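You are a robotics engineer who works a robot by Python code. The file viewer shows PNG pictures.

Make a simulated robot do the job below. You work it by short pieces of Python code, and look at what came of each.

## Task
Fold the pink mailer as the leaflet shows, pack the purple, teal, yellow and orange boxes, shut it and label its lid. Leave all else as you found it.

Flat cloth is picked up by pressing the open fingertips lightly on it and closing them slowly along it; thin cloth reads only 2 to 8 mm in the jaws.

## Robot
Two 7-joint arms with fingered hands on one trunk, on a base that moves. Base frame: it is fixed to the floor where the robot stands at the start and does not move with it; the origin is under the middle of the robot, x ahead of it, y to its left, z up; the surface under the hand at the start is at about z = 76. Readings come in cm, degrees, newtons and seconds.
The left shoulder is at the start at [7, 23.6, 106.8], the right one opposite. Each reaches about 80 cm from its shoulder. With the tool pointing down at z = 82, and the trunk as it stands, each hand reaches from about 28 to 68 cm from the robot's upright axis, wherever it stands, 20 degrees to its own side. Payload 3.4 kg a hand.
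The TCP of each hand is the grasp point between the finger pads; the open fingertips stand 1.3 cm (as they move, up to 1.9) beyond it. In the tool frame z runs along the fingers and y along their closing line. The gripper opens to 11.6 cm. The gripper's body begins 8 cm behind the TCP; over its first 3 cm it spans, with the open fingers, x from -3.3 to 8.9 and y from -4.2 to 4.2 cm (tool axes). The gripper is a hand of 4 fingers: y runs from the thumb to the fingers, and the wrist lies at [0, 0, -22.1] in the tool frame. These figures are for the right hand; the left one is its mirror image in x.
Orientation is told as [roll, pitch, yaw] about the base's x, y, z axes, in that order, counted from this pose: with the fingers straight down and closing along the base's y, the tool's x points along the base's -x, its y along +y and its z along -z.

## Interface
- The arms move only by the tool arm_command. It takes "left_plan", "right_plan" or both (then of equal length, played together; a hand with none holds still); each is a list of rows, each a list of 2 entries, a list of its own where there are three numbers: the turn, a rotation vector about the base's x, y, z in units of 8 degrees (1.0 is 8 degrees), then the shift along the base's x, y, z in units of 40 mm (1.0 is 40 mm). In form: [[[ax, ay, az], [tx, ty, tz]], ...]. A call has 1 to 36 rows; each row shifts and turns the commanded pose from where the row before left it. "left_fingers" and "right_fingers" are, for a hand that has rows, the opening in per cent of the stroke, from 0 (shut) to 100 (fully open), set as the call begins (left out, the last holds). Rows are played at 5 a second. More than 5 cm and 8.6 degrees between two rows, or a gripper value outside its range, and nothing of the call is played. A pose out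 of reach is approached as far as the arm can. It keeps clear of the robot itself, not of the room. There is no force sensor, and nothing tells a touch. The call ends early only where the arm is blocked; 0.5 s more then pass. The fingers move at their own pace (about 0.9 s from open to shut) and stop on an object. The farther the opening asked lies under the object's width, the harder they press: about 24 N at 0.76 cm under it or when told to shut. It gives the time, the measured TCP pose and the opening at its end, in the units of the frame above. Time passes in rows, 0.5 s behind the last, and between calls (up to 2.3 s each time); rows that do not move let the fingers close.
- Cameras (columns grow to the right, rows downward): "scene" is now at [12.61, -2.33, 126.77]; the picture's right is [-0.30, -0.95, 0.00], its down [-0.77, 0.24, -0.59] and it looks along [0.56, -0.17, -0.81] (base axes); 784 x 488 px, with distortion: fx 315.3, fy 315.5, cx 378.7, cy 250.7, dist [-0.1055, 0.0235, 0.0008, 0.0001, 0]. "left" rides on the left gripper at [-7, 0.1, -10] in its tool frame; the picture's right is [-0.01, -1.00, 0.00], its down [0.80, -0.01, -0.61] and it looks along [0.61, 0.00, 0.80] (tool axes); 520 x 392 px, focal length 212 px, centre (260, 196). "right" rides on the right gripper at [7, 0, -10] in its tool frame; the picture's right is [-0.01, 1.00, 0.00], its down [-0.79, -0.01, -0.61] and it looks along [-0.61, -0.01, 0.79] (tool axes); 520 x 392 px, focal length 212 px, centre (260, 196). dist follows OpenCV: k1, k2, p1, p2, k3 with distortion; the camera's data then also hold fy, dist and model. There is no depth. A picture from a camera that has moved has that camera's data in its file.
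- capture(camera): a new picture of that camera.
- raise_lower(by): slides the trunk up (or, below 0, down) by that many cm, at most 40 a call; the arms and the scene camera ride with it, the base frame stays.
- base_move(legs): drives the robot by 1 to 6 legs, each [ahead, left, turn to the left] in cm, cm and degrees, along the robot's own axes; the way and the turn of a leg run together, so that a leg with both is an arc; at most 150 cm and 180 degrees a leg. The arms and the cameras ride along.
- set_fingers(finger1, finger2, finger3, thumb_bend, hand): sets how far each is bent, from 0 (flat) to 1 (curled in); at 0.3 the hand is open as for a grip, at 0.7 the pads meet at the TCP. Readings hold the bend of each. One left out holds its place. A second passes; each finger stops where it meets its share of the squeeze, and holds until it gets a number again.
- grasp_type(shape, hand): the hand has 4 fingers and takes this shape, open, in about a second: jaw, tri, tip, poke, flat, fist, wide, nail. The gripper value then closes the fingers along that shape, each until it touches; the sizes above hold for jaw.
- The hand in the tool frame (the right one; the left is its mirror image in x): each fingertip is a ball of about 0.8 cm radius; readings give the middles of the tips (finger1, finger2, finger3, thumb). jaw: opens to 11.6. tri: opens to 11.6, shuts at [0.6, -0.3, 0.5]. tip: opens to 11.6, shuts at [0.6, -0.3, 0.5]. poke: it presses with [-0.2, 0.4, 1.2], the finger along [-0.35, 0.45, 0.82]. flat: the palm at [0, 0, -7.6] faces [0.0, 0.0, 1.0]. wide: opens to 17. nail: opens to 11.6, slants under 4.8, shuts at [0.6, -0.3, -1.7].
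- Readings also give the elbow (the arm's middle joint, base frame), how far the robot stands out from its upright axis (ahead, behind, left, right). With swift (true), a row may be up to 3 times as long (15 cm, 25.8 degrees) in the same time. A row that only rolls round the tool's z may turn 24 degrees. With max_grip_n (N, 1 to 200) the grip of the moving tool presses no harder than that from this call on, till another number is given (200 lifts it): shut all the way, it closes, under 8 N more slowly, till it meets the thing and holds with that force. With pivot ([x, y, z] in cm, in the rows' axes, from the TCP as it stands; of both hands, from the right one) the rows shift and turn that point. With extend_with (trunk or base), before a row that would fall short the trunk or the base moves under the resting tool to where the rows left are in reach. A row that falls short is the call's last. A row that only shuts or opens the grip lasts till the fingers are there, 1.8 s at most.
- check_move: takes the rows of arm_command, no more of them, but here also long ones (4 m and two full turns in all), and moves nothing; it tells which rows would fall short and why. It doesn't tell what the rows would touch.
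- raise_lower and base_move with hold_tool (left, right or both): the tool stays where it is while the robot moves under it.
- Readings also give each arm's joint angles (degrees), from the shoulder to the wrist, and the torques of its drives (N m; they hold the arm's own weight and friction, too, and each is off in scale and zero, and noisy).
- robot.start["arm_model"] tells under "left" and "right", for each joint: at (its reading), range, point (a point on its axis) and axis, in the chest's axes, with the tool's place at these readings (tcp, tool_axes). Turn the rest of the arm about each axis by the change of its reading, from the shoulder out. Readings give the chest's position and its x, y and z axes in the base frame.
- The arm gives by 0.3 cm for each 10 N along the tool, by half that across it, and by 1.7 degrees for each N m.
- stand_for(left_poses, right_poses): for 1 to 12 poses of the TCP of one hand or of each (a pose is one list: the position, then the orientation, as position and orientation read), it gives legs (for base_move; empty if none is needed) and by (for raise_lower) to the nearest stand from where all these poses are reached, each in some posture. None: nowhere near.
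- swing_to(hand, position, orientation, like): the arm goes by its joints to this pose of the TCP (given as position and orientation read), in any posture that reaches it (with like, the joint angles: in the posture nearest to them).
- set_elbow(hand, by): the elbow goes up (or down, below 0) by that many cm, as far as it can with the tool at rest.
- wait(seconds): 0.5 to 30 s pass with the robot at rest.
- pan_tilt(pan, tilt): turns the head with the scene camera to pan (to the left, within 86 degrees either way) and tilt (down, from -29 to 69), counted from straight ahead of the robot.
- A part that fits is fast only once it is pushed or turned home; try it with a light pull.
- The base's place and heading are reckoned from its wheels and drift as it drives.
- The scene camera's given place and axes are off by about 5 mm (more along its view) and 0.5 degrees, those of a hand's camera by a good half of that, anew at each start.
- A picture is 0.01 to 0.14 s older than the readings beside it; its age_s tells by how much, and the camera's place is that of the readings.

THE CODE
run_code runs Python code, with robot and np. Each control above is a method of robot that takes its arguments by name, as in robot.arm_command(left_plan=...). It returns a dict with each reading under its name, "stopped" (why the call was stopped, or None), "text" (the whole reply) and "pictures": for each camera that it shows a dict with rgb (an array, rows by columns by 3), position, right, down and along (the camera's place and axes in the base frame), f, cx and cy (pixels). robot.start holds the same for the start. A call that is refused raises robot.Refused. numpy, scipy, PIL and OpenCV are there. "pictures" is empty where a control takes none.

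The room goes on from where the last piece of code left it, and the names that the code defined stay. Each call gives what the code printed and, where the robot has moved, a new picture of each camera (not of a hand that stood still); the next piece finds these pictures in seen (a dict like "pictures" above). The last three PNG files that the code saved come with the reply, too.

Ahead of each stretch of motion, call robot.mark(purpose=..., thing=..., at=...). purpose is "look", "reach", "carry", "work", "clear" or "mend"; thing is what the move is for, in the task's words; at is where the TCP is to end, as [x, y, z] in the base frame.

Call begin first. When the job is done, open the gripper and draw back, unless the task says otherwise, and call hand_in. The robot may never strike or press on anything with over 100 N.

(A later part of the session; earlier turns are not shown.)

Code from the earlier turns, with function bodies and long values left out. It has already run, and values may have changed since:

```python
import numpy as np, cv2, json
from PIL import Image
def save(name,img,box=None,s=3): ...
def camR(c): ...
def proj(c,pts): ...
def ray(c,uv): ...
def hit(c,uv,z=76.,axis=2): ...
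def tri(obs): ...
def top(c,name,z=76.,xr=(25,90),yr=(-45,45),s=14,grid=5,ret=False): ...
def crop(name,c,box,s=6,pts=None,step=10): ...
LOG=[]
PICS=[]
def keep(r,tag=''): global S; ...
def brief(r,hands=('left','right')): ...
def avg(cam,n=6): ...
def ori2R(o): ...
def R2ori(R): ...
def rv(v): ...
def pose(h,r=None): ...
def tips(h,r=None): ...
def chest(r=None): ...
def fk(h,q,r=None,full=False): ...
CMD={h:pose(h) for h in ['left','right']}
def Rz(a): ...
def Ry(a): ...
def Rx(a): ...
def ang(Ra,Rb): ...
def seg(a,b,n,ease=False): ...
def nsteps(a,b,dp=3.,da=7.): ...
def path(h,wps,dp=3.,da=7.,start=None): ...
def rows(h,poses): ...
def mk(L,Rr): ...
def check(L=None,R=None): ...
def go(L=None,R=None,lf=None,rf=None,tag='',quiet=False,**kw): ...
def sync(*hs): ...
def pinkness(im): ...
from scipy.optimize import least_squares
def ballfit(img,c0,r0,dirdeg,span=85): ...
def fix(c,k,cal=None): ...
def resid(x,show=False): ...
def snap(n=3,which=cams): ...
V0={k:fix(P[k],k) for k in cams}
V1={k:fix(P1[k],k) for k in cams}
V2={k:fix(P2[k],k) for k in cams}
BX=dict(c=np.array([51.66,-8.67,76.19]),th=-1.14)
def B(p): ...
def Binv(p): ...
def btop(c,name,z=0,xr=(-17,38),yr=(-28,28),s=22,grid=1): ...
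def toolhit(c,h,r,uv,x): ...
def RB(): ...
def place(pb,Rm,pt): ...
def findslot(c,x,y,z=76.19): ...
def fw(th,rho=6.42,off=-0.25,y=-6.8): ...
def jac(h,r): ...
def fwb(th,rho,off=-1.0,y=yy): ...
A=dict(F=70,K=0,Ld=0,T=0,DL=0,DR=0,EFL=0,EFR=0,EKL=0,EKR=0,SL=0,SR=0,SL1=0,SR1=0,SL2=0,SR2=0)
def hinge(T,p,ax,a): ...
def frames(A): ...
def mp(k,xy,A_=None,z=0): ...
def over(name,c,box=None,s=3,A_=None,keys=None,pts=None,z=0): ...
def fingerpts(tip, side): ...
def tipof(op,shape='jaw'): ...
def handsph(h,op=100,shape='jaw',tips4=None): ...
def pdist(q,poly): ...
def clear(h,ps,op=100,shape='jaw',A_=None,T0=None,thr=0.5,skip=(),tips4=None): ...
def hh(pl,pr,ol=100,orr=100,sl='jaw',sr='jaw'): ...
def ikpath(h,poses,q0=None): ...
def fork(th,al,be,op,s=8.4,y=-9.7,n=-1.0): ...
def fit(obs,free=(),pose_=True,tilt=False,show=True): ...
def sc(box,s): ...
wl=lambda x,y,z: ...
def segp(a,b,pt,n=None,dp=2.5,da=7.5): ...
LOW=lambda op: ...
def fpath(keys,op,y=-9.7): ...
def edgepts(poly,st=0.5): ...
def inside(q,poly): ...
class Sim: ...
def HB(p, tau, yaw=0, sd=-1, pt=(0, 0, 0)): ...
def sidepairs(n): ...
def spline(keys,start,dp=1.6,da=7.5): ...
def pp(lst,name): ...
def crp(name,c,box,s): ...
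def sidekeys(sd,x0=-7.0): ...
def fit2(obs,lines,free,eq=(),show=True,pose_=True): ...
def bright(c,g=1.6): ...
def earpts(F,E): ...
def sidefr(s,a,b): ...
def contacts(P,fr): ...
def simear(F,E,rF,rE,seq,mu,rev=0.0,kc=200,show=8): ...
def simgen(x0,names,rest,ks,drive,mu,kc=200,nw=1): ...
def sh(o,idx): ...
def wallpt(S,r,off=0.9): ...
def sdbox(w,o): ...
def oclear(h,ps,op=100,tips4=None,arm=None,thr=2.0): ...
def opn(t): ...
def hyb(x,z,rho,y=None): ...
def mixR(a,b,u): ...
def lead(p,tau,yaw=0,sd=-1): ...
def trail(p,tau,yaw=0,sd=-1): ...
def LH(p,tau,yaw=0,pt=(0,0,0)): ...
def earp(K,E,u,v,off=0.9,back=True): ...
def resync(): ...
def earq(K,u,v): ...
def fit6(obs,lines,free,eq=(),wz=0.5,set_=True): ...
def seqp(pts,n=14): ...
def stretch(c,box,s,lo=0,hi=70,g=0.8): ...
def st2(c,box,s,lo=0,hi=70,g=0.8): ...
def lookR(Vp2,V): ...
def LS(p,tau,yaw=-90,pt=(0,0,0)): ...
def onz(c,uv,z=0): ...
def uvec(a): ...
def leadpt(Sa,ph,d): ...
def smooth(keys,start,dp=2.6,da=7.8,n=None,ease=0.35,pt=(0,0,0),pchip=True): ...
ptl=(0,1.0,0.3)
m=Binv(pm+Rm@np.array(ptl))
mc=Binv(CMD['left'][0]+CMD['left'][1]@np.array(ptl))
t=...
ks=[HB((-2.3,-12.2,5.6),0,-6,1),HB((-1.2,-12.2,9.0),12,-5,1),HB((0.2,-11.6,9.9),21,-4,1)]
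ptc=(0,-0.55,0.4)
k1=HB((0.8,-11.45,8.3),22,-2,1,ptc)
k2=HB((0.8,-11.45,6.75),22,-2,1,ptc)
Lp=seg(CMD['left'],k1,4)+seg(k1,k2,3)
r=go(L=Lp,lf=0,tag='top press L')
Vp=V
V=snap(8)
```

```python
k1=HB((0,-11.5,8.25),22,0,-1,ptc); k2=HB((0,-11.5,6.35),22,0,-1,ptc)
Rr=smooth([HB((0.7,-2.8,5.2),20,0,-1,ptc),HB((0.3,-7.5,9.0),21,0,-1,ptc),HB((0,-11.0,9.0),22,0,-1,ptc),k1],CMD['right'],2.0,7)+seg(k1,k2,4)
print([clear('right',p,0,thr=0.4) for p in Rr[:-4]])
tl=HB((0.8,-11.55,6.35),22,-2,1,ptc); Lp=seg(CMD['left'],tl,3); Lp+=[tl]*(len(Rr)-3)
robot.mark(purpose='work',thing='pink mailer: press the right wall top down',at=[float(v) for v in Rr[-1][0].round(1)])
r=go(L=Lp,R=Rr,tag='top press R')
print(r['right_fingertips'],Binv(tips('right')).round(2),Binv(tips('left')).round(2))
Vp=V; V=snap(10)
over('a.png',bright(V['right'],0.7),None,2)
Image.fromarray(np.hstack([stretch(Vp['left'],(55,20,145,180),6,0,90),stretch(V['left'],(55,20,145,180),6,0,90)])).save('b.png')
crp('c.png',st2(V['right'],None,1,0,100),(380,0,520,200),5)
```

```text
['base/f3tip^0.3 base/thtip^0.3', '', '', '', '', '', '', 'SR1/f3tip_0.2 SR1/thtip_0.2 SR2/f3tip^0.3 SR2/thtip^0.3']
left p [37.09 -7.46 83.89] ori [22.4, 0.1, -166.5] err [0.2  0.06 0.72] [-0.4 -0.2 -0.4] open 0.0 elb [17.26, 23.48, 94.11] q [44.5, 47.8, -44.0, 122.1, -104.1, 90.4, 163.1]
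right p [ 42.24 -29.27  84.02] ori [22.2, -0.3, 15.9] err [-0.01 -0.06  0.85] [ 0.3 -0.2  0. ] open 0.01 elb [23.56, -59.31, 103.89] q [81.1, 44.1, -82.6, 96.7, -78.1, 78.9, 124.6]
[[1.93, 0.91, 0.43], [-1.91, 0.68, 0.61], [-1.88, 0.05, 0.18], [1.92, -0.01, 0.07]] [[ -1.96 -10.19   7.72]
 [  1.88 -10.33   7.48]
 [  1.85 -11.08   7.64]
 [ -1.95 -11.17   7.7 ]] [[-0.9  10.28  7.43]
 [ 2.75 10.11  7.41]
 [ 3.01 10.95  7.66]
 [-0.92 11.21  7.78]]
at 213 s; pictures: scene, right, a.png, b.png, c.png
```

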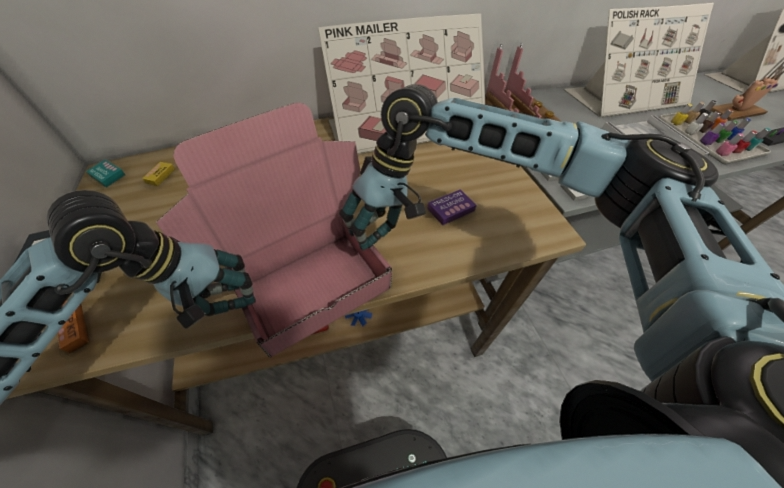

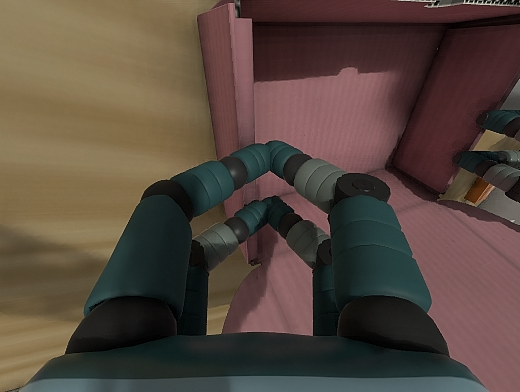

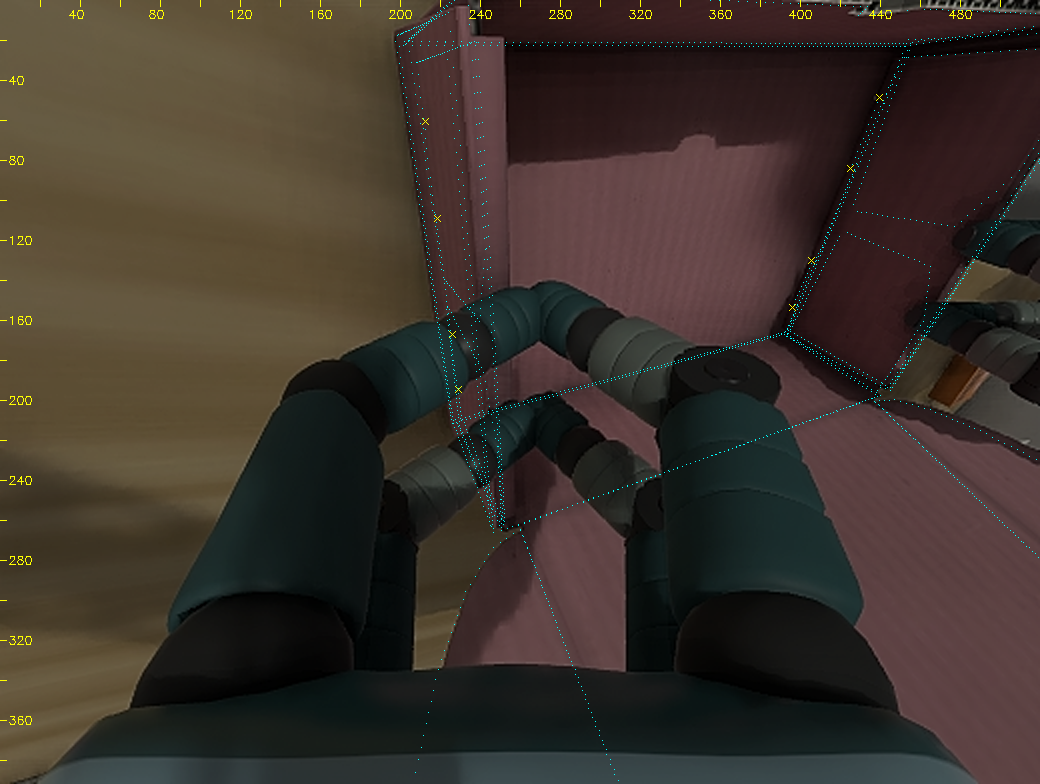

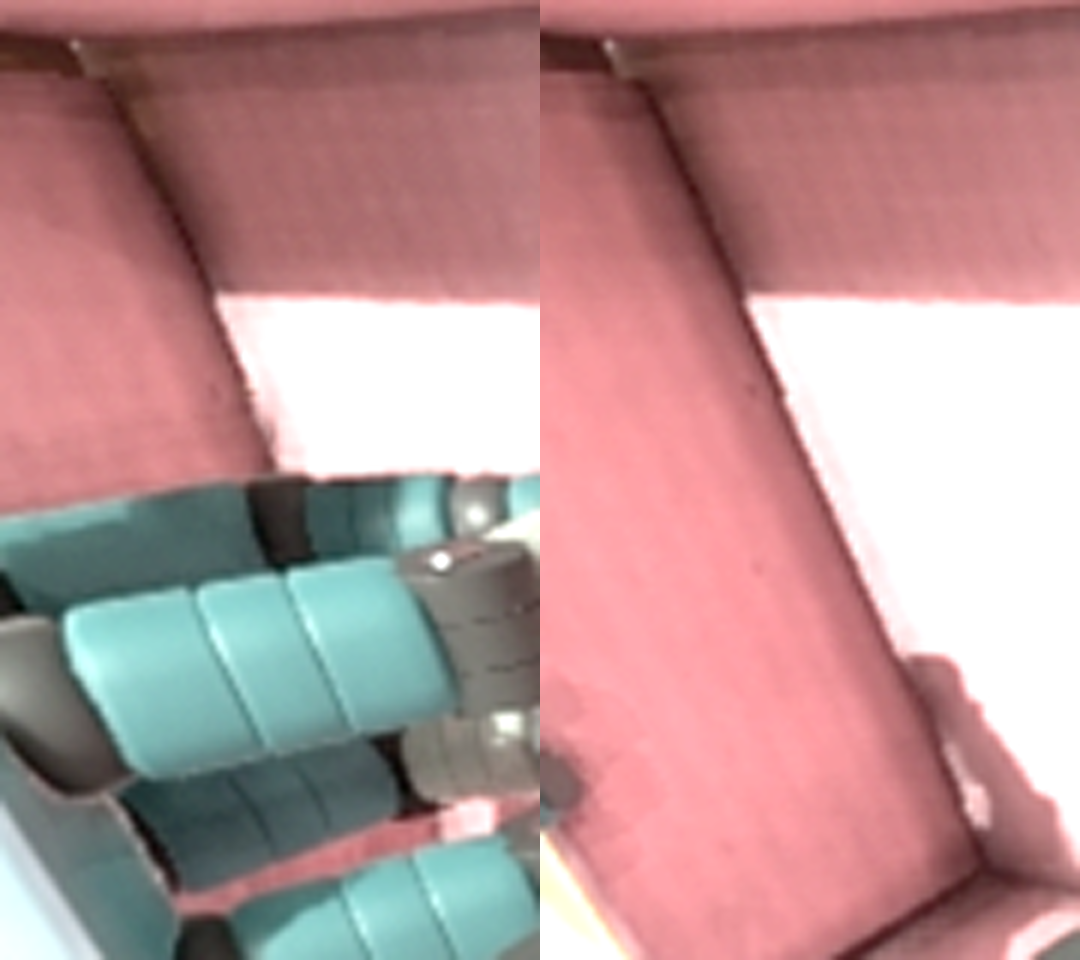

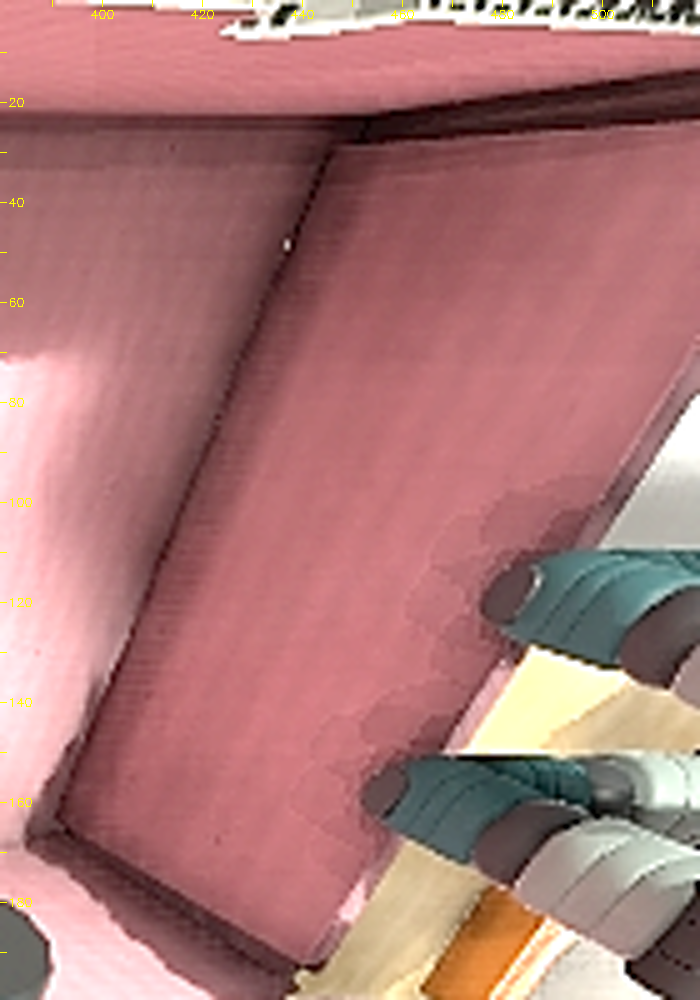

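```python
cs=snap(16,('scene',))['scene']
crp('a.png',bright(cs,0.8),(75,150,190,200),10)
crp('b.png',bright(cs,0.9),(312,5,495,155),6)
for n in ('V0','V1','V2'):
    v=globals()[n]; print(n,{k:(np.round(c['position'],1).tolist(),np.round(c['along'],2).tolist()) for k,c in v.items()})
# all stored views in which the teal box is in the picture
for i,(s_,v) in enumerate(PICS):
    for k,c in v.items():
        d=np.array([85,28,77])-c['position']; z=d@c['along']
        if z>5:
            u=proj(c,np.array([85,28,77.]))[0]
            if 0<u[0]<c['rgb'].shape[1] and 0<u[1]<c['rgb'].shape[0] and k!='scene': print(i,k,np.round(c['position'],0),u.round(0),round(np.linalg.norm(d)))
```

```text
V0 {'scene': ([13.1, -2.5, 126.8], [0.56, -0.18, -0.81]), 'left': ([62.5, 12.6, 109.0], [-0.61, -0.01, -0.79]), 'right': ([42.3, -28.2, 107.3], [0.61, -0.0, -0.8])}
V1 {'scene': ([13.1, -11.5, 126.8], [0.56, -0.18, -0.81]), 'left': ([62.5, 3.7, 108.9], [-0.61, -0.01, -0.79]), 'right': ([42.3, -37.1, 107.1], [0.61, -0.01, -0.79])}
V2 {'scene': ([13.0, -11.4, 127.1], [0.56, -0.18, -0.81]), 'left': ([60.2, -3.1, 91.2], [-0.61, -0.01, -0.79]), 'right': ([33.2, -21.0, 91.2], [0.21, 0.61, -0.77])}
0 right [ 35. -22.  85.] [ 62. 324.] 71
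1 right [ 37. -22.  88.] [ 78. 314.] 70
2 right [ 37. -21.  85.] [ 61. 322.] 69
3 right [ 37. -21.  87.] [ 71. 316.] 69
4 right [ 18. -21.  87.] [106. 233.] 84
5 right [ 18. -21.  87.] [105. 233.] 84
6 right [ 18. -21.  87.] [106. 233.] 84
7 right [ 18. -21.  87.] [106. 233.] 84
8 right [ 27. -22.  89.] [126. 239.] 77
9 right [ 25. -22.  86.] [113. 239.] 78
10 right [ 25. -22.  86.] [114. 240.] 78
11 right [ 35. -22.  88.] [135. 251.] 72
12 right [ 28. -22.  88.] [124. 237.] 77
13 right [ 47. -38.  86.] [309. 126.] 77
14 right [ 47. -36.  84.] [314. 133.] 75
15 right [ 48. -26.  84.] [305. 153.] 66
16 right [ 46. -30.  80.] [ 98. 120.] 70
18 right [ 47. -40.  79.] [177. 132.] 78
19 right [ 47. -40.  79.] [177. 132.] 78
20 right [ 21. -40.  85.] [306. 187.] 94
21 right [ 28. -28.  89.] [328. 218.] 81
22 right [ 35. -25.  88.] [314. 258.] 74
23 right [ 35. -38.  93.] [294. 248.] 84
26 left [31. 18. 87.] [271. 380.] 56
27 left [35.  8. 90.] [274. 363.] 56
28 left [34. 10. 97.] [303. 340.] 58
29 left [32.  4. 92.] [332. 359.] 60
30 left [30.  4. 89.] [332. 376.] 61
31 left [30.  4. 90.] [334. 376.] 61
31 right [ 36. -39.  88.] [293. 221.] 84
32 left [29.  4. 89.] [330. 360.] 62
32 right [ 37. -29.  88.] [306. 250.] 76
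33 left [29.  4. 89.] [330. 360.] 62
33 right [ 36. -23.  91.] [381. 305.] 72
34 left [29.  4. 89.] [330. 361.] 62
34 right [ 35. -19.  89.] [436. 380.] 70
35 left [29.  4. 89.] [330. 361.] 62
35 right [ 35. -19.  89.] [436. 380.] 70
36 left [29.  4. 89.] [330. 360.] 62
36 right [ 35. -19.  89.] [436. 378.] 70
37 left [19. 20. 83.] [267. 388.] 67
37 right [ 35. -30.  89.] [476. 384.] 78
38 left [19. 20. 83.] [267. 389.] 67
38 right [ 34. -30.  95.] [453. 352.] 79
39 left [29. -7. 90.] [385. 380.] 67
39 right [ 38. -42.  88.] [332. 246.] 85
40 left [29. -8. 91.] [385. 373.] 67
40 right [ 38. -42.  88.] [332. 246.] 85
41 left [29. -8. 91.] [385. 373.] 67
41 right [ 38. -42.  88.] [332. 246.] 85
42 left [29. -8. 90.] [387. 373.] 67
42 right [ 38. -42.  88.] [331. 246.] 85
43 left [30. -7. 89.] [388. 379.] 67
43 right [ 38. -42.  88.] [332. 246.] 85
44 left [29. -7. 88.] [390. 385.] 67
44 right [ 37. -36.  90.] [381. 290.] 81
45 left [29. -7. 88.] [390. 386.] 67
45 right [ 36. -34.  89.] [420. 330.] 80
46 left [29. -7. 88.] [390. 386.] 67
46 right [ 36. -34.  89.] [422. 331.] 80
47 left [29. -7. 88.] [389. 386.] 67
48 left [29. -7. 88.] [389. 386.] 67
49 left [29. -7. 88.] [389. 386.] 67
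50 left [29. -7. 88.] [389. 386.] 67
51 left [29. -7. 88.] [389. 386.] 67
52 left [30. -7. 88.] [389. 387.] 67
53 left [30. -7. 88.] [389. 387.] 67
53 right [ 36. -31.  95.] [431. 348.] 79
54 right [ 34. -25.  86.] [384. 334.] 74
55 right [ 34. -25.  86.] [384. 334.] 74
56 right [ 34. -25.  86.] [384. 334.] 74
58 right [ 34. -25.  86.] [384. 334.] 74
59 right [ 34. -25.  86.] [384. 334.] 74
60 right [ 34. -25.  86.] [384. 334.] 74
61 right [ 34. -25.  86.] [384. 334.] 74
62 right [ 34. -25.  86.] [384. 334.] 74
63 right [ 35. -25.  86.] [386. 335.] 74
64 left [ 26. -10.  90.] [356. 364.] 71
64 right [ 34. -25.  86.] [384. 333.] 74
65 right [ 34. -25.  86.] [384. 333.] 74
66 right [ 34. -25.  86.] [384. 333.] 74
67 right [ 36. -34.  93.] [385. 296.] 81
at 213 s; pictures: a.png, b.png
```

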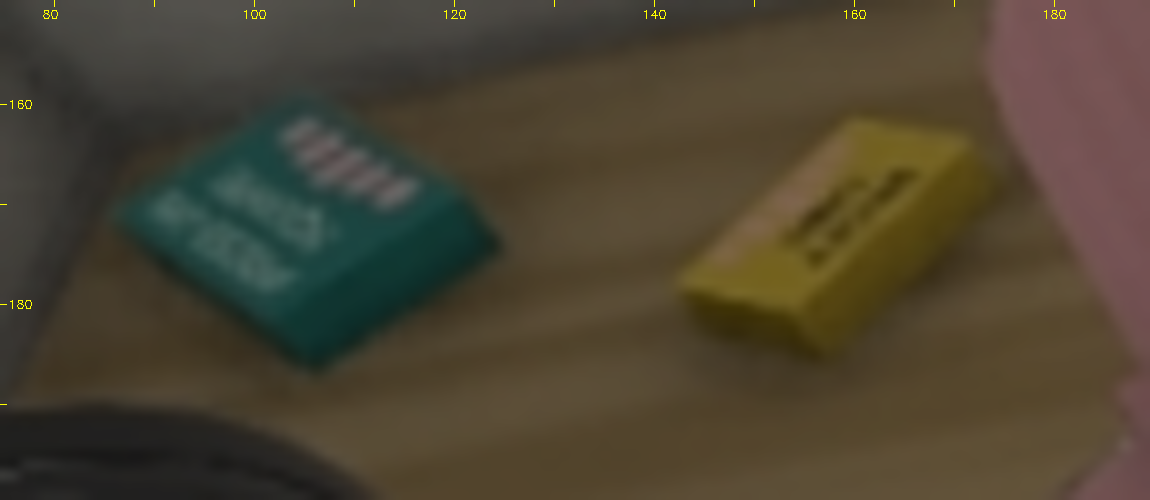

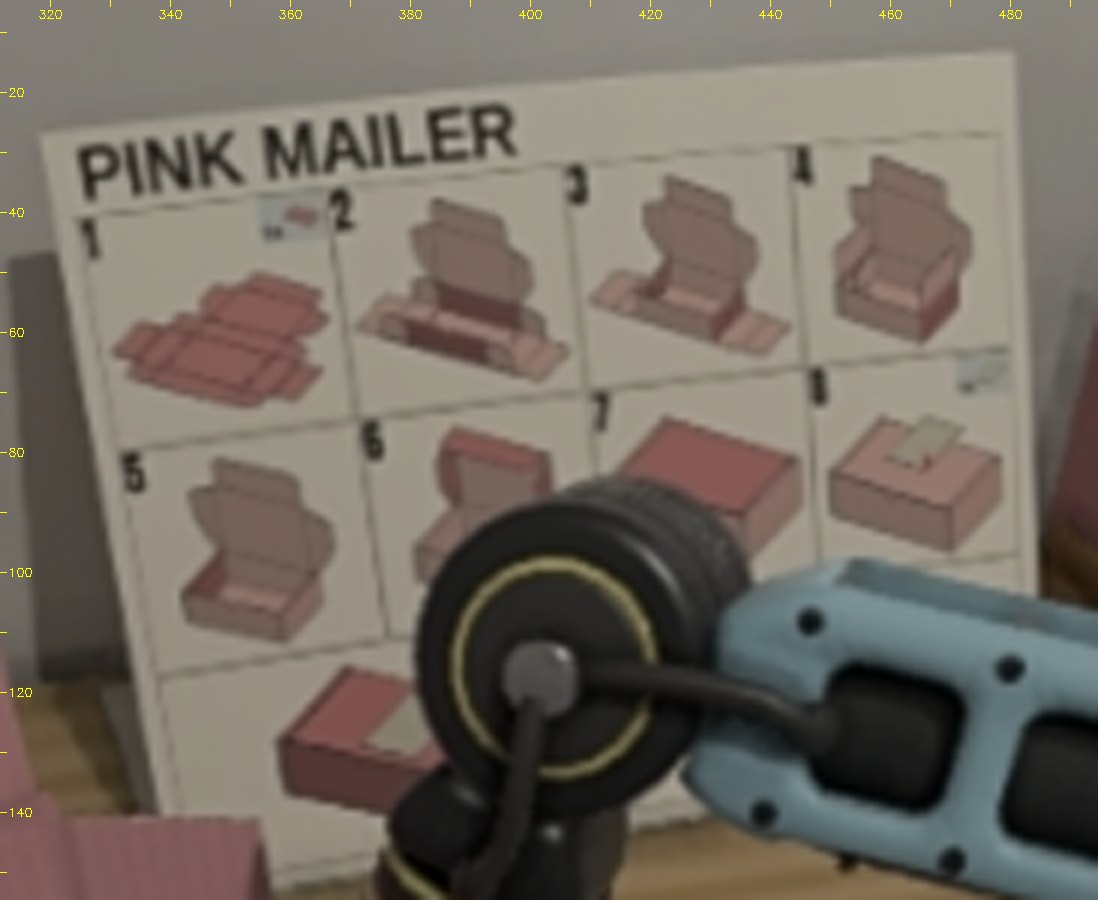

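```python
def fitbox(obs,x0,zt=76.05,fixh=None):
    # obs: (cam,uv,(sx,sy,sz)); x: cx,cy,th,L,W,H
    def P3(x,s): return np.array([x[0],x[1],zt])+Rz(x[2])@np.array([s[0]*x[3]/2,s[1]*x[4]/2,s[2]*x[5]])
    f=lambda x: np.r_[np.concatenate([proj(c,P3(x,s))[0]-uv for c,uv,s in obs]),0 if fixh is None else (x[5]-fixh)*20]
    x=least_squares(f,x0).x; print(x.round(2),np.linalg.norm(f(x)[:-1].reshape(-1,2),axis=1).round(1)); return x
print(hit(cs,np.array([(86,171),(104,158.5),(121.5,169),(103.5,182.5)]),78.1).round(1))
print(hit(cs,np.array([(142.2,178),(160,161.3),(171.5,163.3),(154.5,180.3)]),78.1).round(1))
TE=fitbox([(cs,(86,171),(-1,1,1)),(cs,(104,158.5),(1,1,1)),(cs,(121.5,169),(1,-1,1)),(cs,(103.5,182.5),(-1,-1,1)),(cs,(124.5,174.3),(1,-1,0)),(cs,(106,187.3),(-1,-1,0))],[85,28,-20,7,8,2])
YE=fitbox([(cs,(142.2,178),(-1,1,1)),(cs,(160,161.3),(1,1,1)),(cs,(171.5,163.3),(1,-1,1)),(cs,(154.5,180.3),(-1,-1,1)),(cs,(157,185.7),(-1,-1,0)),(cs,(174.3,168),(1,-1,0)),(cs,(144.5,182.7),(-1,1,0))],[81,15,-20,8,3,2])
top(V0['scene'],'a.png',76.05,(25,100),(-75,50),9)
Image.fromarray(cv2.resize(V0['scene']['rgb'],None,fx=1.6,fy=1.6,interpolation=cv2.INTER_CUBIC)).save('b.png')
print(robot.start['text'][:2500])
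```

```text
[[91.  34.2 78.1]
 [95.2 30.4 78.1]
 [88.1 24.1 78.1]
 [83.9 27.9 78.1]]
[[81.9 17.7 78.1]
 [87.5 13.9 78.1]
 [85.4 10.6 78.1]
 [79.7 14.3 78.1]]
[ 90.32  29.73 -48.74   5.54   9.53   1.52] [0.5 0.7 0.8 0.9 0.5 0.8]
[ 84.46  14.57 -33.41   6.95   4.11   1.51] [0.4 0.3 0.2 0.6 0.6 0.1 0.6]
clock: 0.0
left_position: [55.43, 12.85, 98.7]
left_orientation: [0.1, 0.1, 0.0]
left_opening: 11.57
left_shape: jaw
left_bend: [0.3, 0.3, 0.3, 0.3]
left_fingertips: [[-1.82, 6.54, 0.48], [1.92, 6.58, 0.48], [1.92, -6.57, 0.51], [-1.82, -6.6, 0.55]]
left_joint angles: [91.4, 20.2, -64.0, 67.3, -99.7, 114.7, -44.8]
left_joint torques: [12.63, 0.04, 4.78, 0.71, 0.01, -0.05, 0.07]
left_elbow: [33.44, 30.71, 108.6]
right_position: [49.27, -28.42, 97.57]
right_orientation: [0.0, 0.1, 0.0]
right_opening: 11.58
right_shape: jaw
right_bend: [0.3, 0.3, 0.3, 0.3]
right_fingertips: [[1.87, 6.71, 0.48], [-1.86, 6.63, 0.47], [-1.87, -6.66, 0.49], [1.91, -6.57, 0.55]]
right_joint angles: [86.6, 51.9, -62.0, 92.1, -91.4, 115.2, 129.3]
right_joint torques: [9.71, 0.42, 5.94, 1.95, 0.0, 0.15, -0.04]
right_elbow: [25.85, -43.7, 107.17]
trunk travel left (down, up): [-57.5, 36.5]
robot x, y, heading: [0.17, -0.16, 0.2]
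stands out: [65.0, 26.3, 38.3, 51.0]
chest position: [0.4, -0.01, 106.87]
chest axes: [[1.0, 0.0, -0.0033], [0.0, 1.0, 0.0007], [0.0033, -0.0007, 1.0]]
head pan, tilt: [-17.3, 53.8]
at 213 s; pictures: a.png, b.png
```

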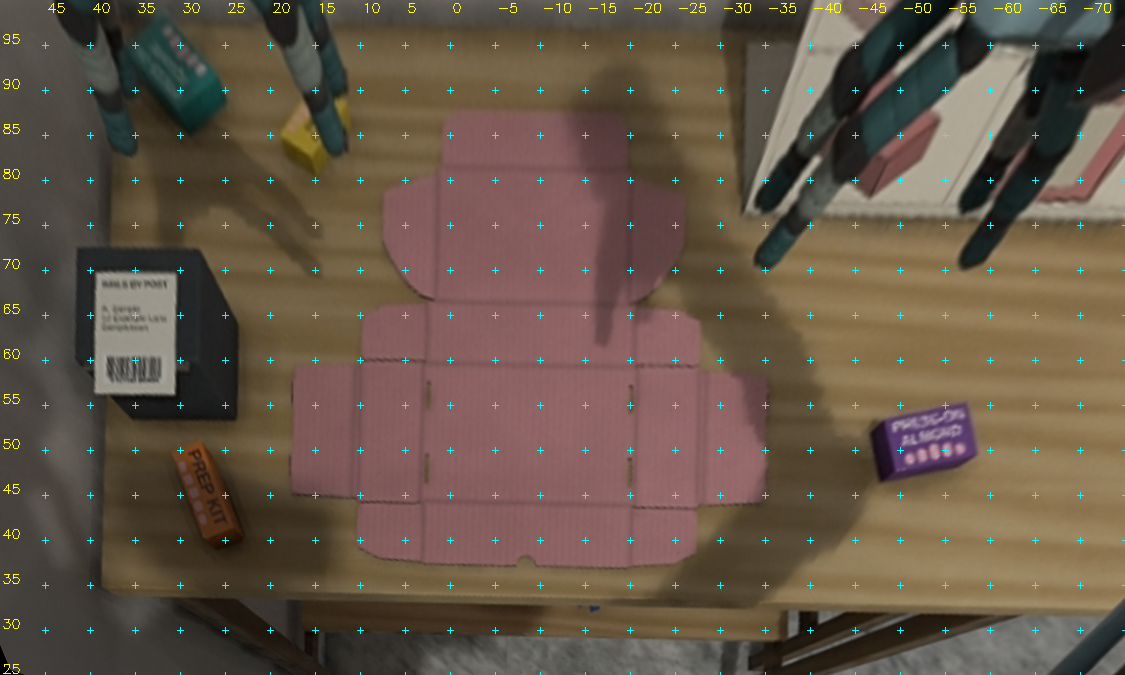

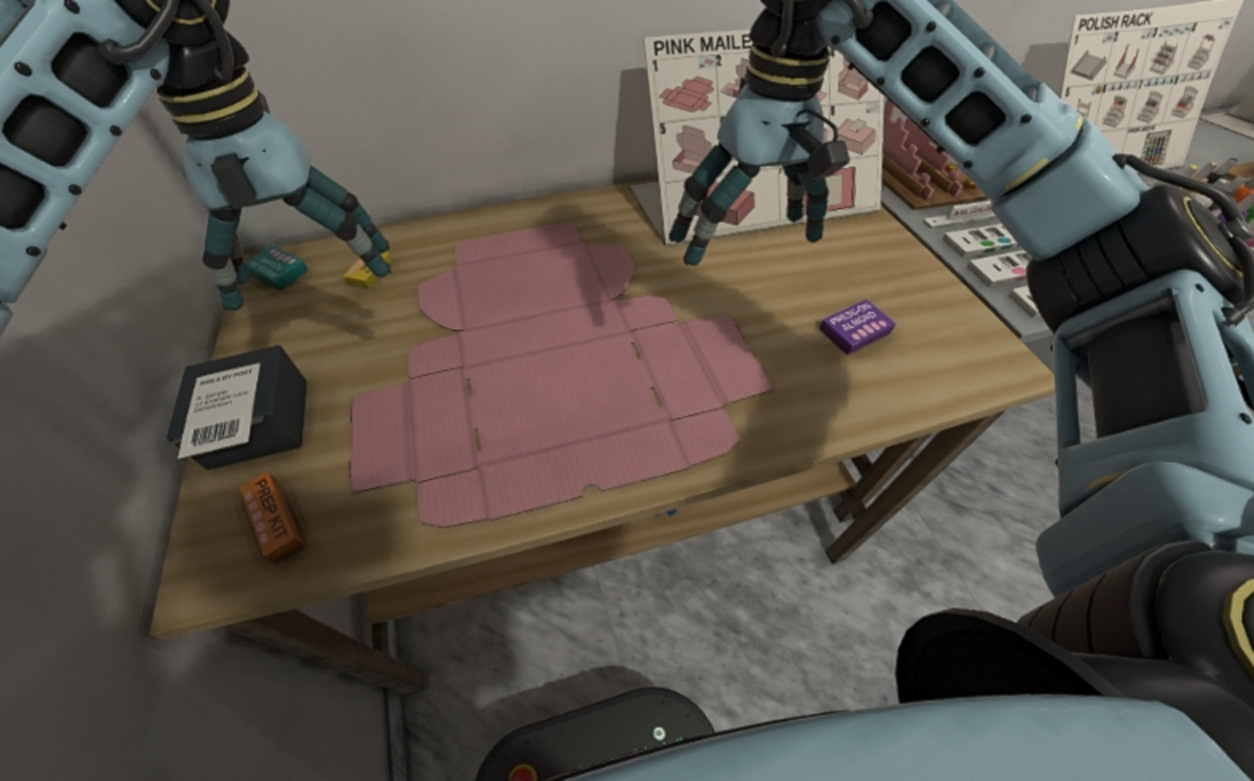

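```python
import json
am=robot.start['arm_model']['left']
print(json.dumps(am)[:1800])
Image.fromarray(np.hstack([cv2.resize(bright(v['left'],0.7)['rgb'],None,fx=1.5,fy=1.5,interpolation=cv2.INTER_CUBIC) for v in (V0,V1)])).save('a.png')
Image.fromarray(cv2.resize(bright(V2['left'],0.7)['rgb'],None,fx=2,fy=2,interpolation=cv2.INTER_CUBIC)).save('b.png')
c=V0['scene']
print('legs',hit(c,np.array([(262,428),(522,349)]),0).round(1))
print([ (s_.get('stands out')) for t,s_ in LOG[::6]])
```

```text
{"at": [91.38, 20.23, -64.05, 67.27, -99.68, 114.69, -44.8], "range": [[-66.0, 170.0], [-23.0, 147.0], [-147.0, 147.0], [2.0, 144.0], [-164.0, 164.0], [-115.0, 115.0], [-172.0, 172.0]], "point": [[6.65, 16.99, 0.02], [6.65, 23.68, 0.02], [14.34, 26.52, 0.22], [33.16, 30.72, 1.99], [41.5, 26.31, 5.66], [54.67, 13.01, 14.36], [54.7, 13.01, 8.86]], "axis": [[0.0, -1.0, 0.0007], [-0.0274, 0.0007, 0.9996], [-0.938, -0.3457, -0.0255], [0.1759, -0.4112, -0.8944], [-0.6379, 0.6444, -0.4217], [0.7095, 0.7047, 0.0035], [-0.0055, 0.0006, 1.0]], "slides": [false, false, false, false, false, false, false], "tcp": [54.79, 13.0, -7.78], "tool_axes": [[-1.0, -0.0001, -0.0055], [-0.0001, 1.0, -0.0006], [0.0055, -0.0006, -1.0]]}
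legs [[ 38.2  34.2   0. ]
 [ 35.6 -72.3   0. ]]
[[65.0, 26.3, 38.3, 51.0], [63.1, 26.3, 35.2, 41.2], [65.1, 26.3, 31.8, 41.1], [61.0, 26.3, 35.3, 42.1], [52.6, 26.3, 30.9, 52.0], [53.3, 26.3, 39.2, 50.8], [52.9, 26.3, 56.1, 28.7], [54.1, 26.3, 53.0, 51.1], [51.1, 26.3, 53.4, 33.2], [57.0, 26.3, 46.0, 50.6], [53.6, 26.3, 45.9, 46.1], [52.1, 26.3, 45.9, 40.9], [52.1, 26.3, 56.6, 40.8], [52.3, 26.3, 51.0, 40.8]]
at 213 s; pictures: a.png, b.png
```

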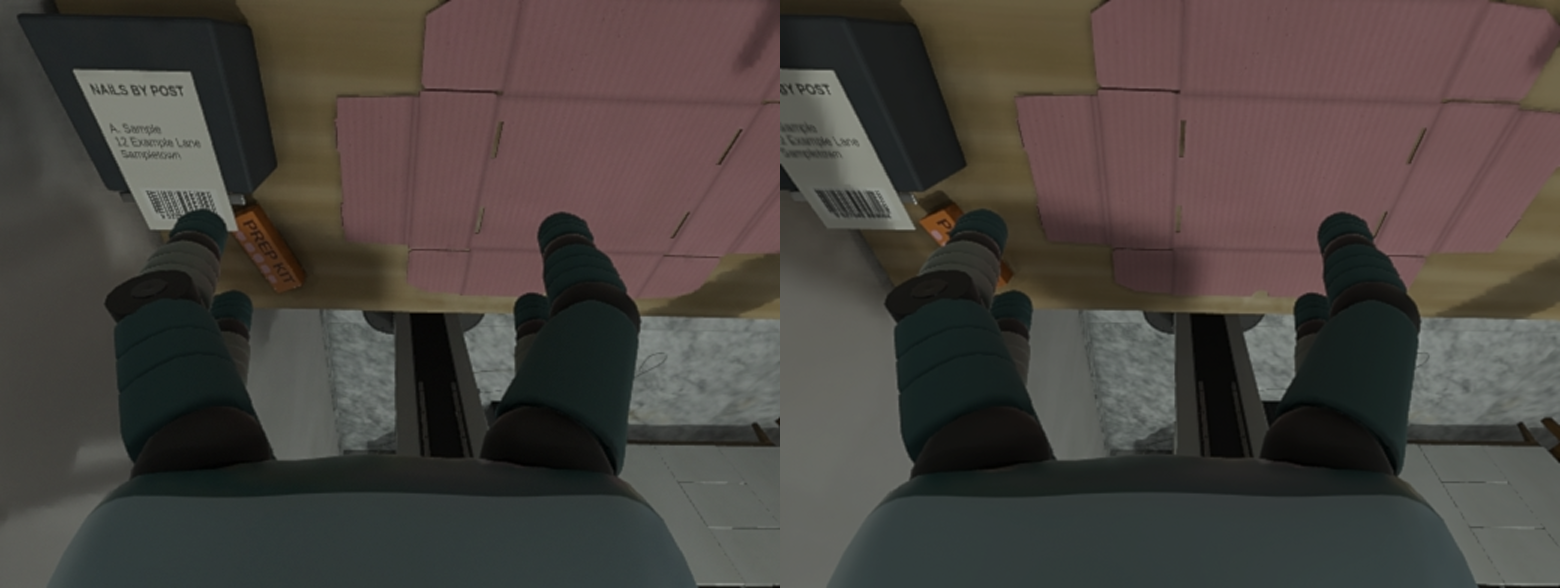

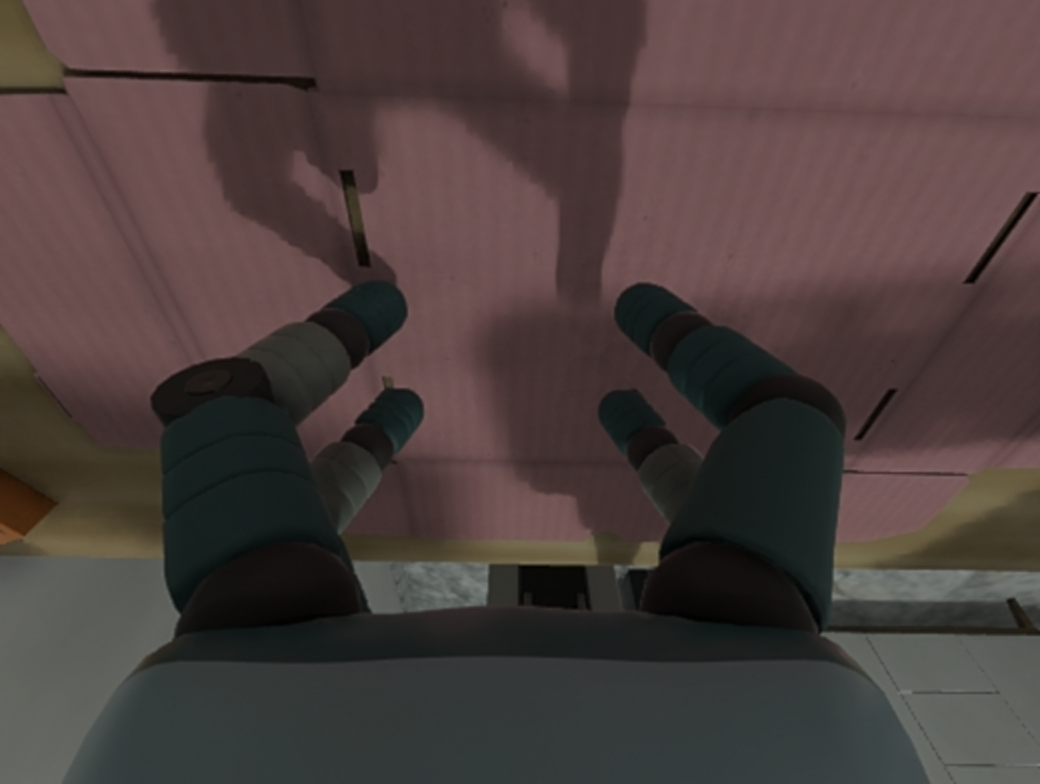

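```python
def carry(c0,th0,c1,th1,hands,n,dz={}):
    out={h:[] for h in hands}
    tt=np.linspace(0,1,200); v=np.minimum(1,0.3+0.7*np.minimum(tt,1-tt)/0.25); U=np.interp(np.arange(1,n+1)/n,tt,np.cumsum(v)/v.sum())
    for u in U:
        Rr_=Rz((th1-th0)*u); c=c0+(c1-c0)*u
        for h,(p,R_) in hands.items(): out[h].append((c+Rr_@(p-c0),Rr_@R_))
    return out
hl=(CMD['left'][0]+np.array([0,0,0.85]),CMD['left'][1]); hr=(CMD['right'][0]+np.array([0,0,0.95]),CMD['right'][1])
c1=np.array([47.5,-17.0,76.24]); o=carry(BX['c'],BX['th'],c1,0,{'left':hl,'right':hr},9)
Lp=seg(CMD['left'],hl,2)+o['left']; Rr=seg(CMD['right'],hr,2)+o['right']
t=robot.check_move(**mk(Lp,Rr))['text']; print(t[:100])
if t.startswith('every'):
    robot.mark(purpose='carry',thing='pink mailer: slide it fully onto the table',at=[float(v) for v in Rr[-1][0].round(1)])
    r=go(L=Lp,R=Rr,tag='slide box')
    BX['c']=c1; BX['th']=0
    V=snap(6)
    over('a.png',bright(V['right'],0.7),None,2)
    over('b.png',bright(V['scene'],0.7),(150,60,420,330),4)
    over('c.png',bright(V['left'],0.7),None,2)
```

```text
every row is in reach
left fingertips at the last pose, as now bent (base frame): [[46.4, -6.8, 83.8
left p [48.38 -5.88 83.99] ori [22.4, -0.3, 177.7] err [ 0.09 -0.07 -0.03] [-0.4  0.3 -0.3] open 0.0 elb [24.0, 17.97, 95.83] q [58.8, 33.8, -47.9, 85.4, -100.5, 95.6, 128.8]
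right p [ 47.5  -28.26  84.21] ori [22.0, 0.1, 0.0] err [ 0.   -0.12  0.09] [ 0.   0.1 -0. ] open 0.01 elb [25.09, -57.35, 104.55] q [83.4, 38.9, -84.2, 88.3, -80.4, 74.9, 137.1]
at 216 s; pictures: scene, right, left, a.png, b.png, c.png
```

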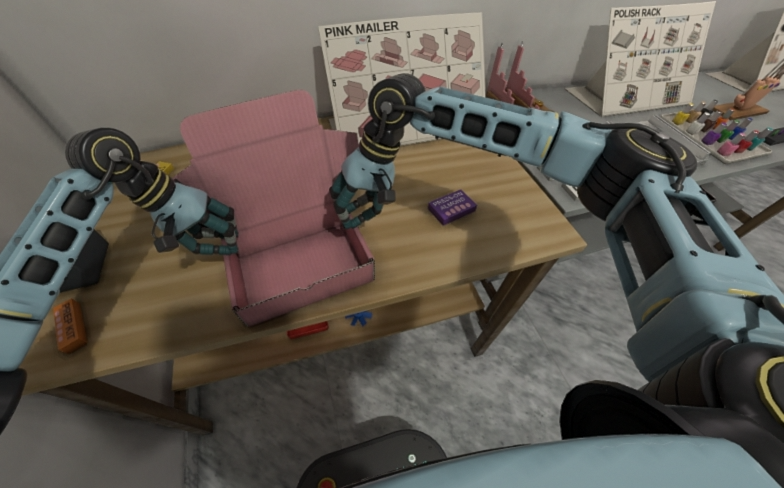

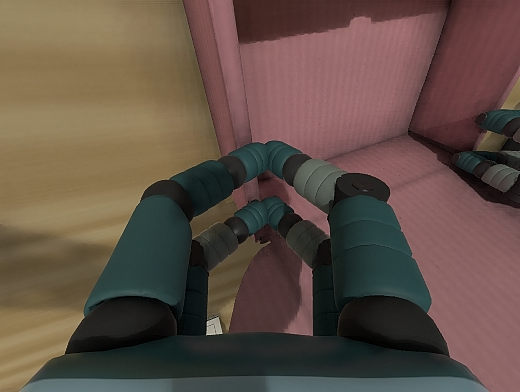

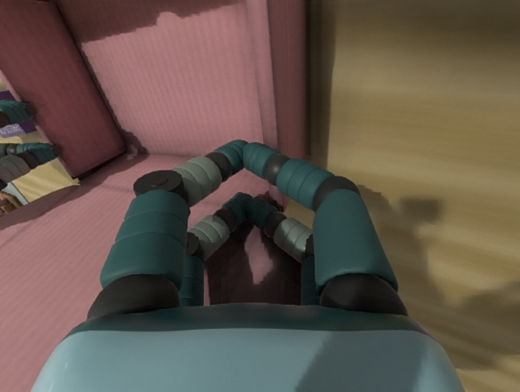

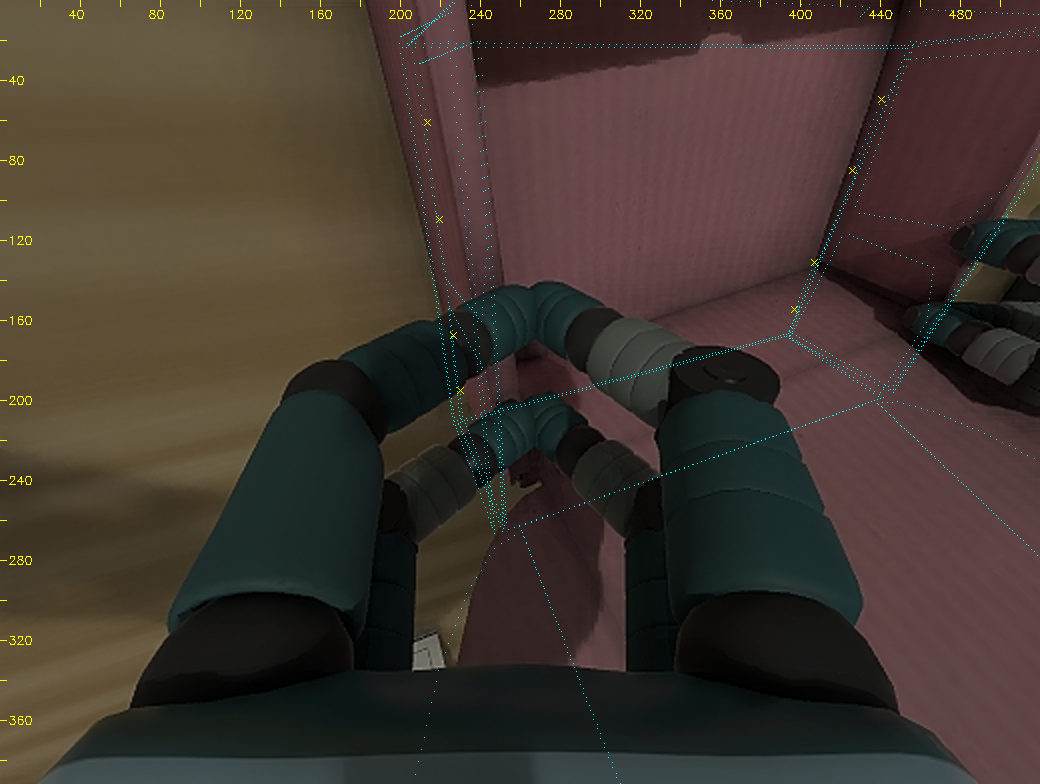

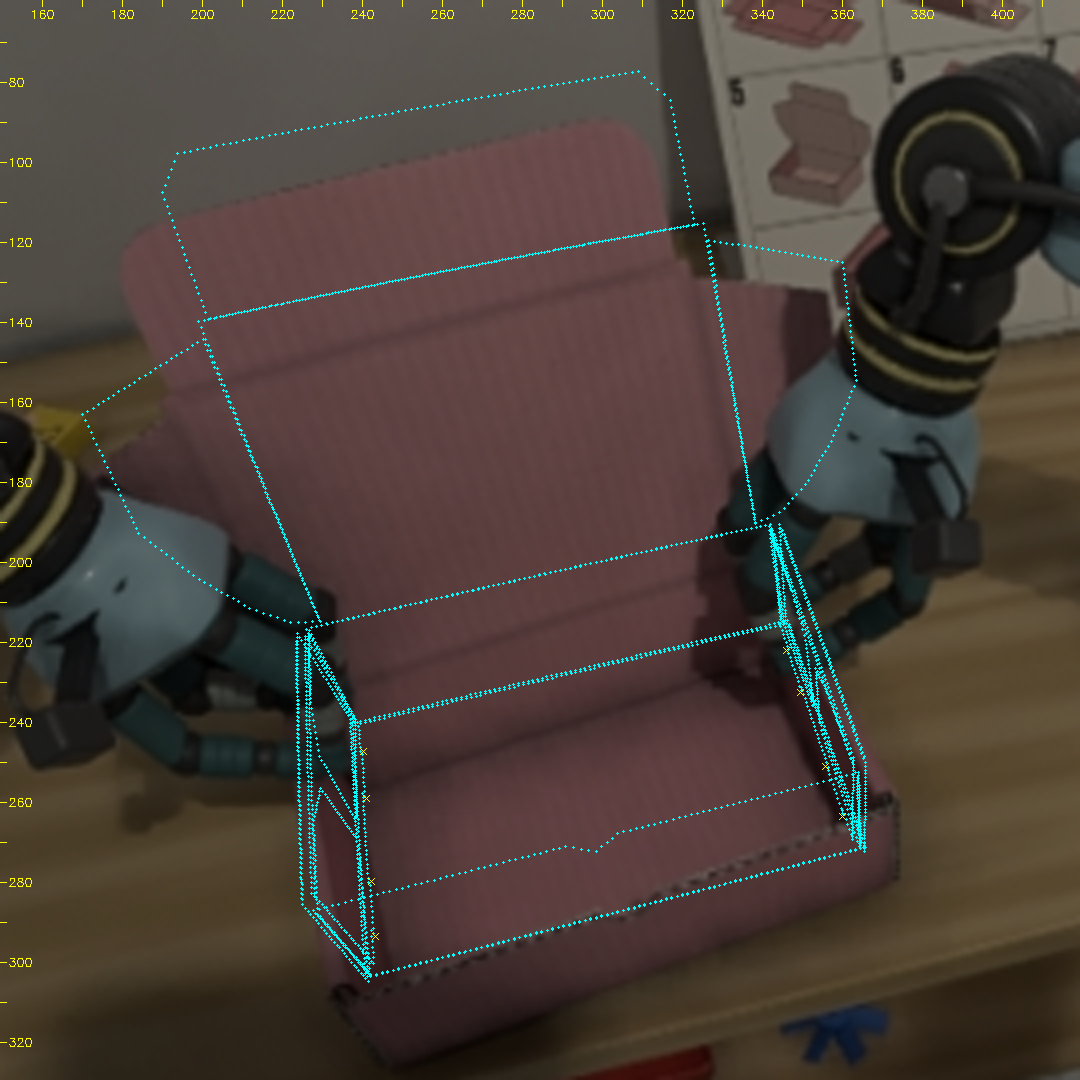

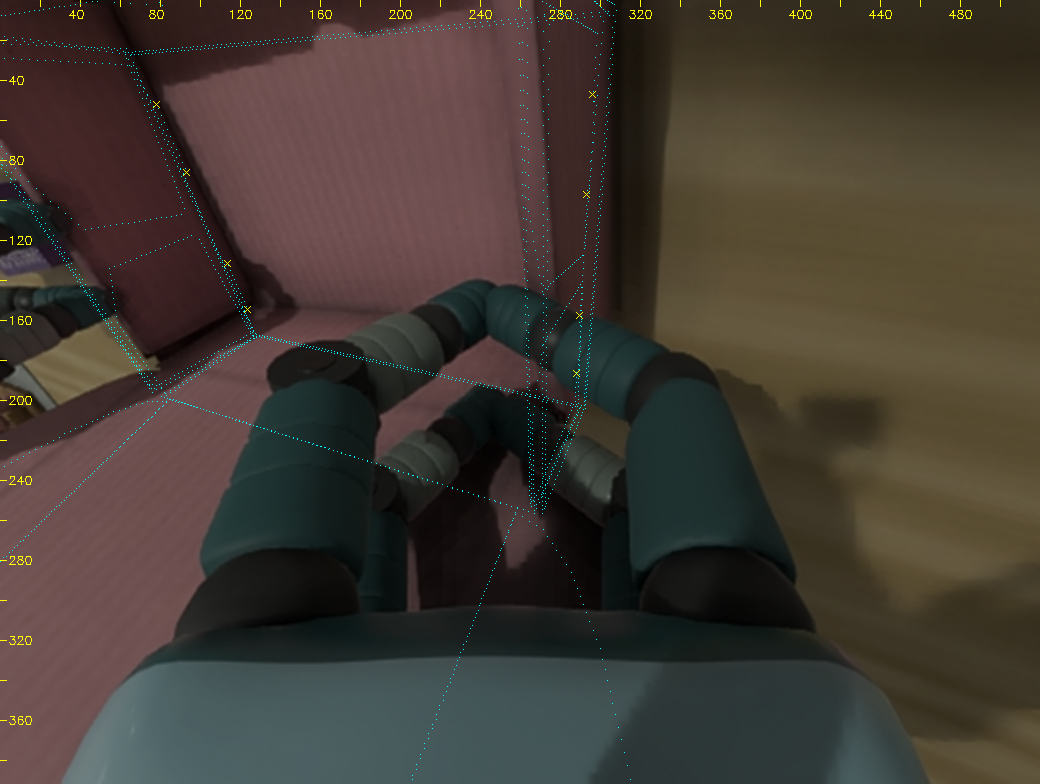

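```python
cl,cs,cr=V['left'],V['scene'],V['right']
crp('a.png',bright(cs,0.7),(215,200,395,335),6)
obs=[(cs,(373.5,279),'SR',(-7.8,-11.78,-0.19)),(cs,(373,258.5),'SR',(-7.8,-18.75,-0.19)),(cs,(246.5,326),'SL',(-7.8,11.78,-0.19)),(cs,(232,307),'SL',(-7.8,18.75,-0.19)),(cr,(408,133),'base',(7.55,11.0)),(cl,(123,153),'base',(7.55,-11.0)),(cs,(356.5,132),'DR',(26.7,-16.8)),(cs,(172,179),'DL',(26.7,16.8))]
fit2(obs,[(cs,(300,290),'F',(-14.5,1.1,-0.095),(-14.5,11.5,-0.095))][:0],['Ld'])
over('b.png',bright(V['scene'],0.7),(150,60,420,330),4)
print(clear('left',CMD['left'],0,thr=1.5),'|',clear('right',CMD['right'],0,thr=1.5))
```

```text
pose [ 44.15 -17.24   5.11] {'Ld': -20.0} res [2.  2.6 1.3 1.4 4.  2.9 2.5 7.4] []
K/f2mid^1.2 K/f2tip^0.7 K/f3mid^0.5 K/f3tip^0.2 Ld/f2mid^1.0 Ld/f2tip^0.6 Ld/f3mid^0.8 Ld/f3tip^0.4 DL/f2mid^1.3 DL/f2tip^0.9 DL/f3prox^0.8 DL/f3mid^0.4 DL/f3tip^0.3 DL/block^1.5 EKL/f1mid^1.4 EKL/f1tip^0.7 EKL/f2tip^1.1 EKL/f3mid_0.2 EKL/f3tip^-0.3 EKL/thmid_0.4 EKL/thtip_-0.4 SL/f1mid^1.5 SL/f1tip^1.0 SL/f2tip^1.4 SL/f3mid^-0.2 SL/f3tip^-0.2 SL/thmid_-0.1 SL/thtip^-0.6 SL1/f1mid_1.0 SL1/f1tip_0.4 SL1/f2mid_1.3 SL1/f2tip_0.9 SL1/f3mid_-0.3 SL1/f3tip_-0.7 SL1/thmid_-0.2 SL1/thtip_-0.8 SL2/f1mid_1.0 SL2/f1tip_0.4 SL2/f2mid_1.3 SL2/f2tip_0.8 SL2/f3mid^-0.1 SL2/f3tip_-0.8 SL2/thmid^0.2 SL2/thtip^-0.5 | EFR/thtip^1.2 EKR/f2mid^1.4 EKR/f2tip^0.7 EKR/f3mid_0.5 EKR/f3tip_-0.2 EKR/thmid_1.3 EKR/thtip^0.8 SR/f1tip^1.2 SR/f2mid^1.5 SR/f2tip^0.9 SR/f3mid_0.0 SR/f3tip^-0.6 SR/thmid_-0.1 SR/thtip^-0.3 SR1/f1mid_1.3 SR1/f1tip_0.7 SR1/f2mid_1.0 SR1/f2tip_0.4 SR1/f3mid_-0.0 SR1/f3tip_-0.7 SR1/thmid_-0.2 SR1/thtip_-0.7 SR2/f1mid_1.2 SR2/f1tip_0.7 SR2/f2mid_1.0 SR2/f2tip_0.4 SR2/f3mid^0.4 SR2/f3tip^-0.4 SR2/thmid^0.1 SR2/thtip^-0.6
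at 216 s; pictures: a.png, b.png
```

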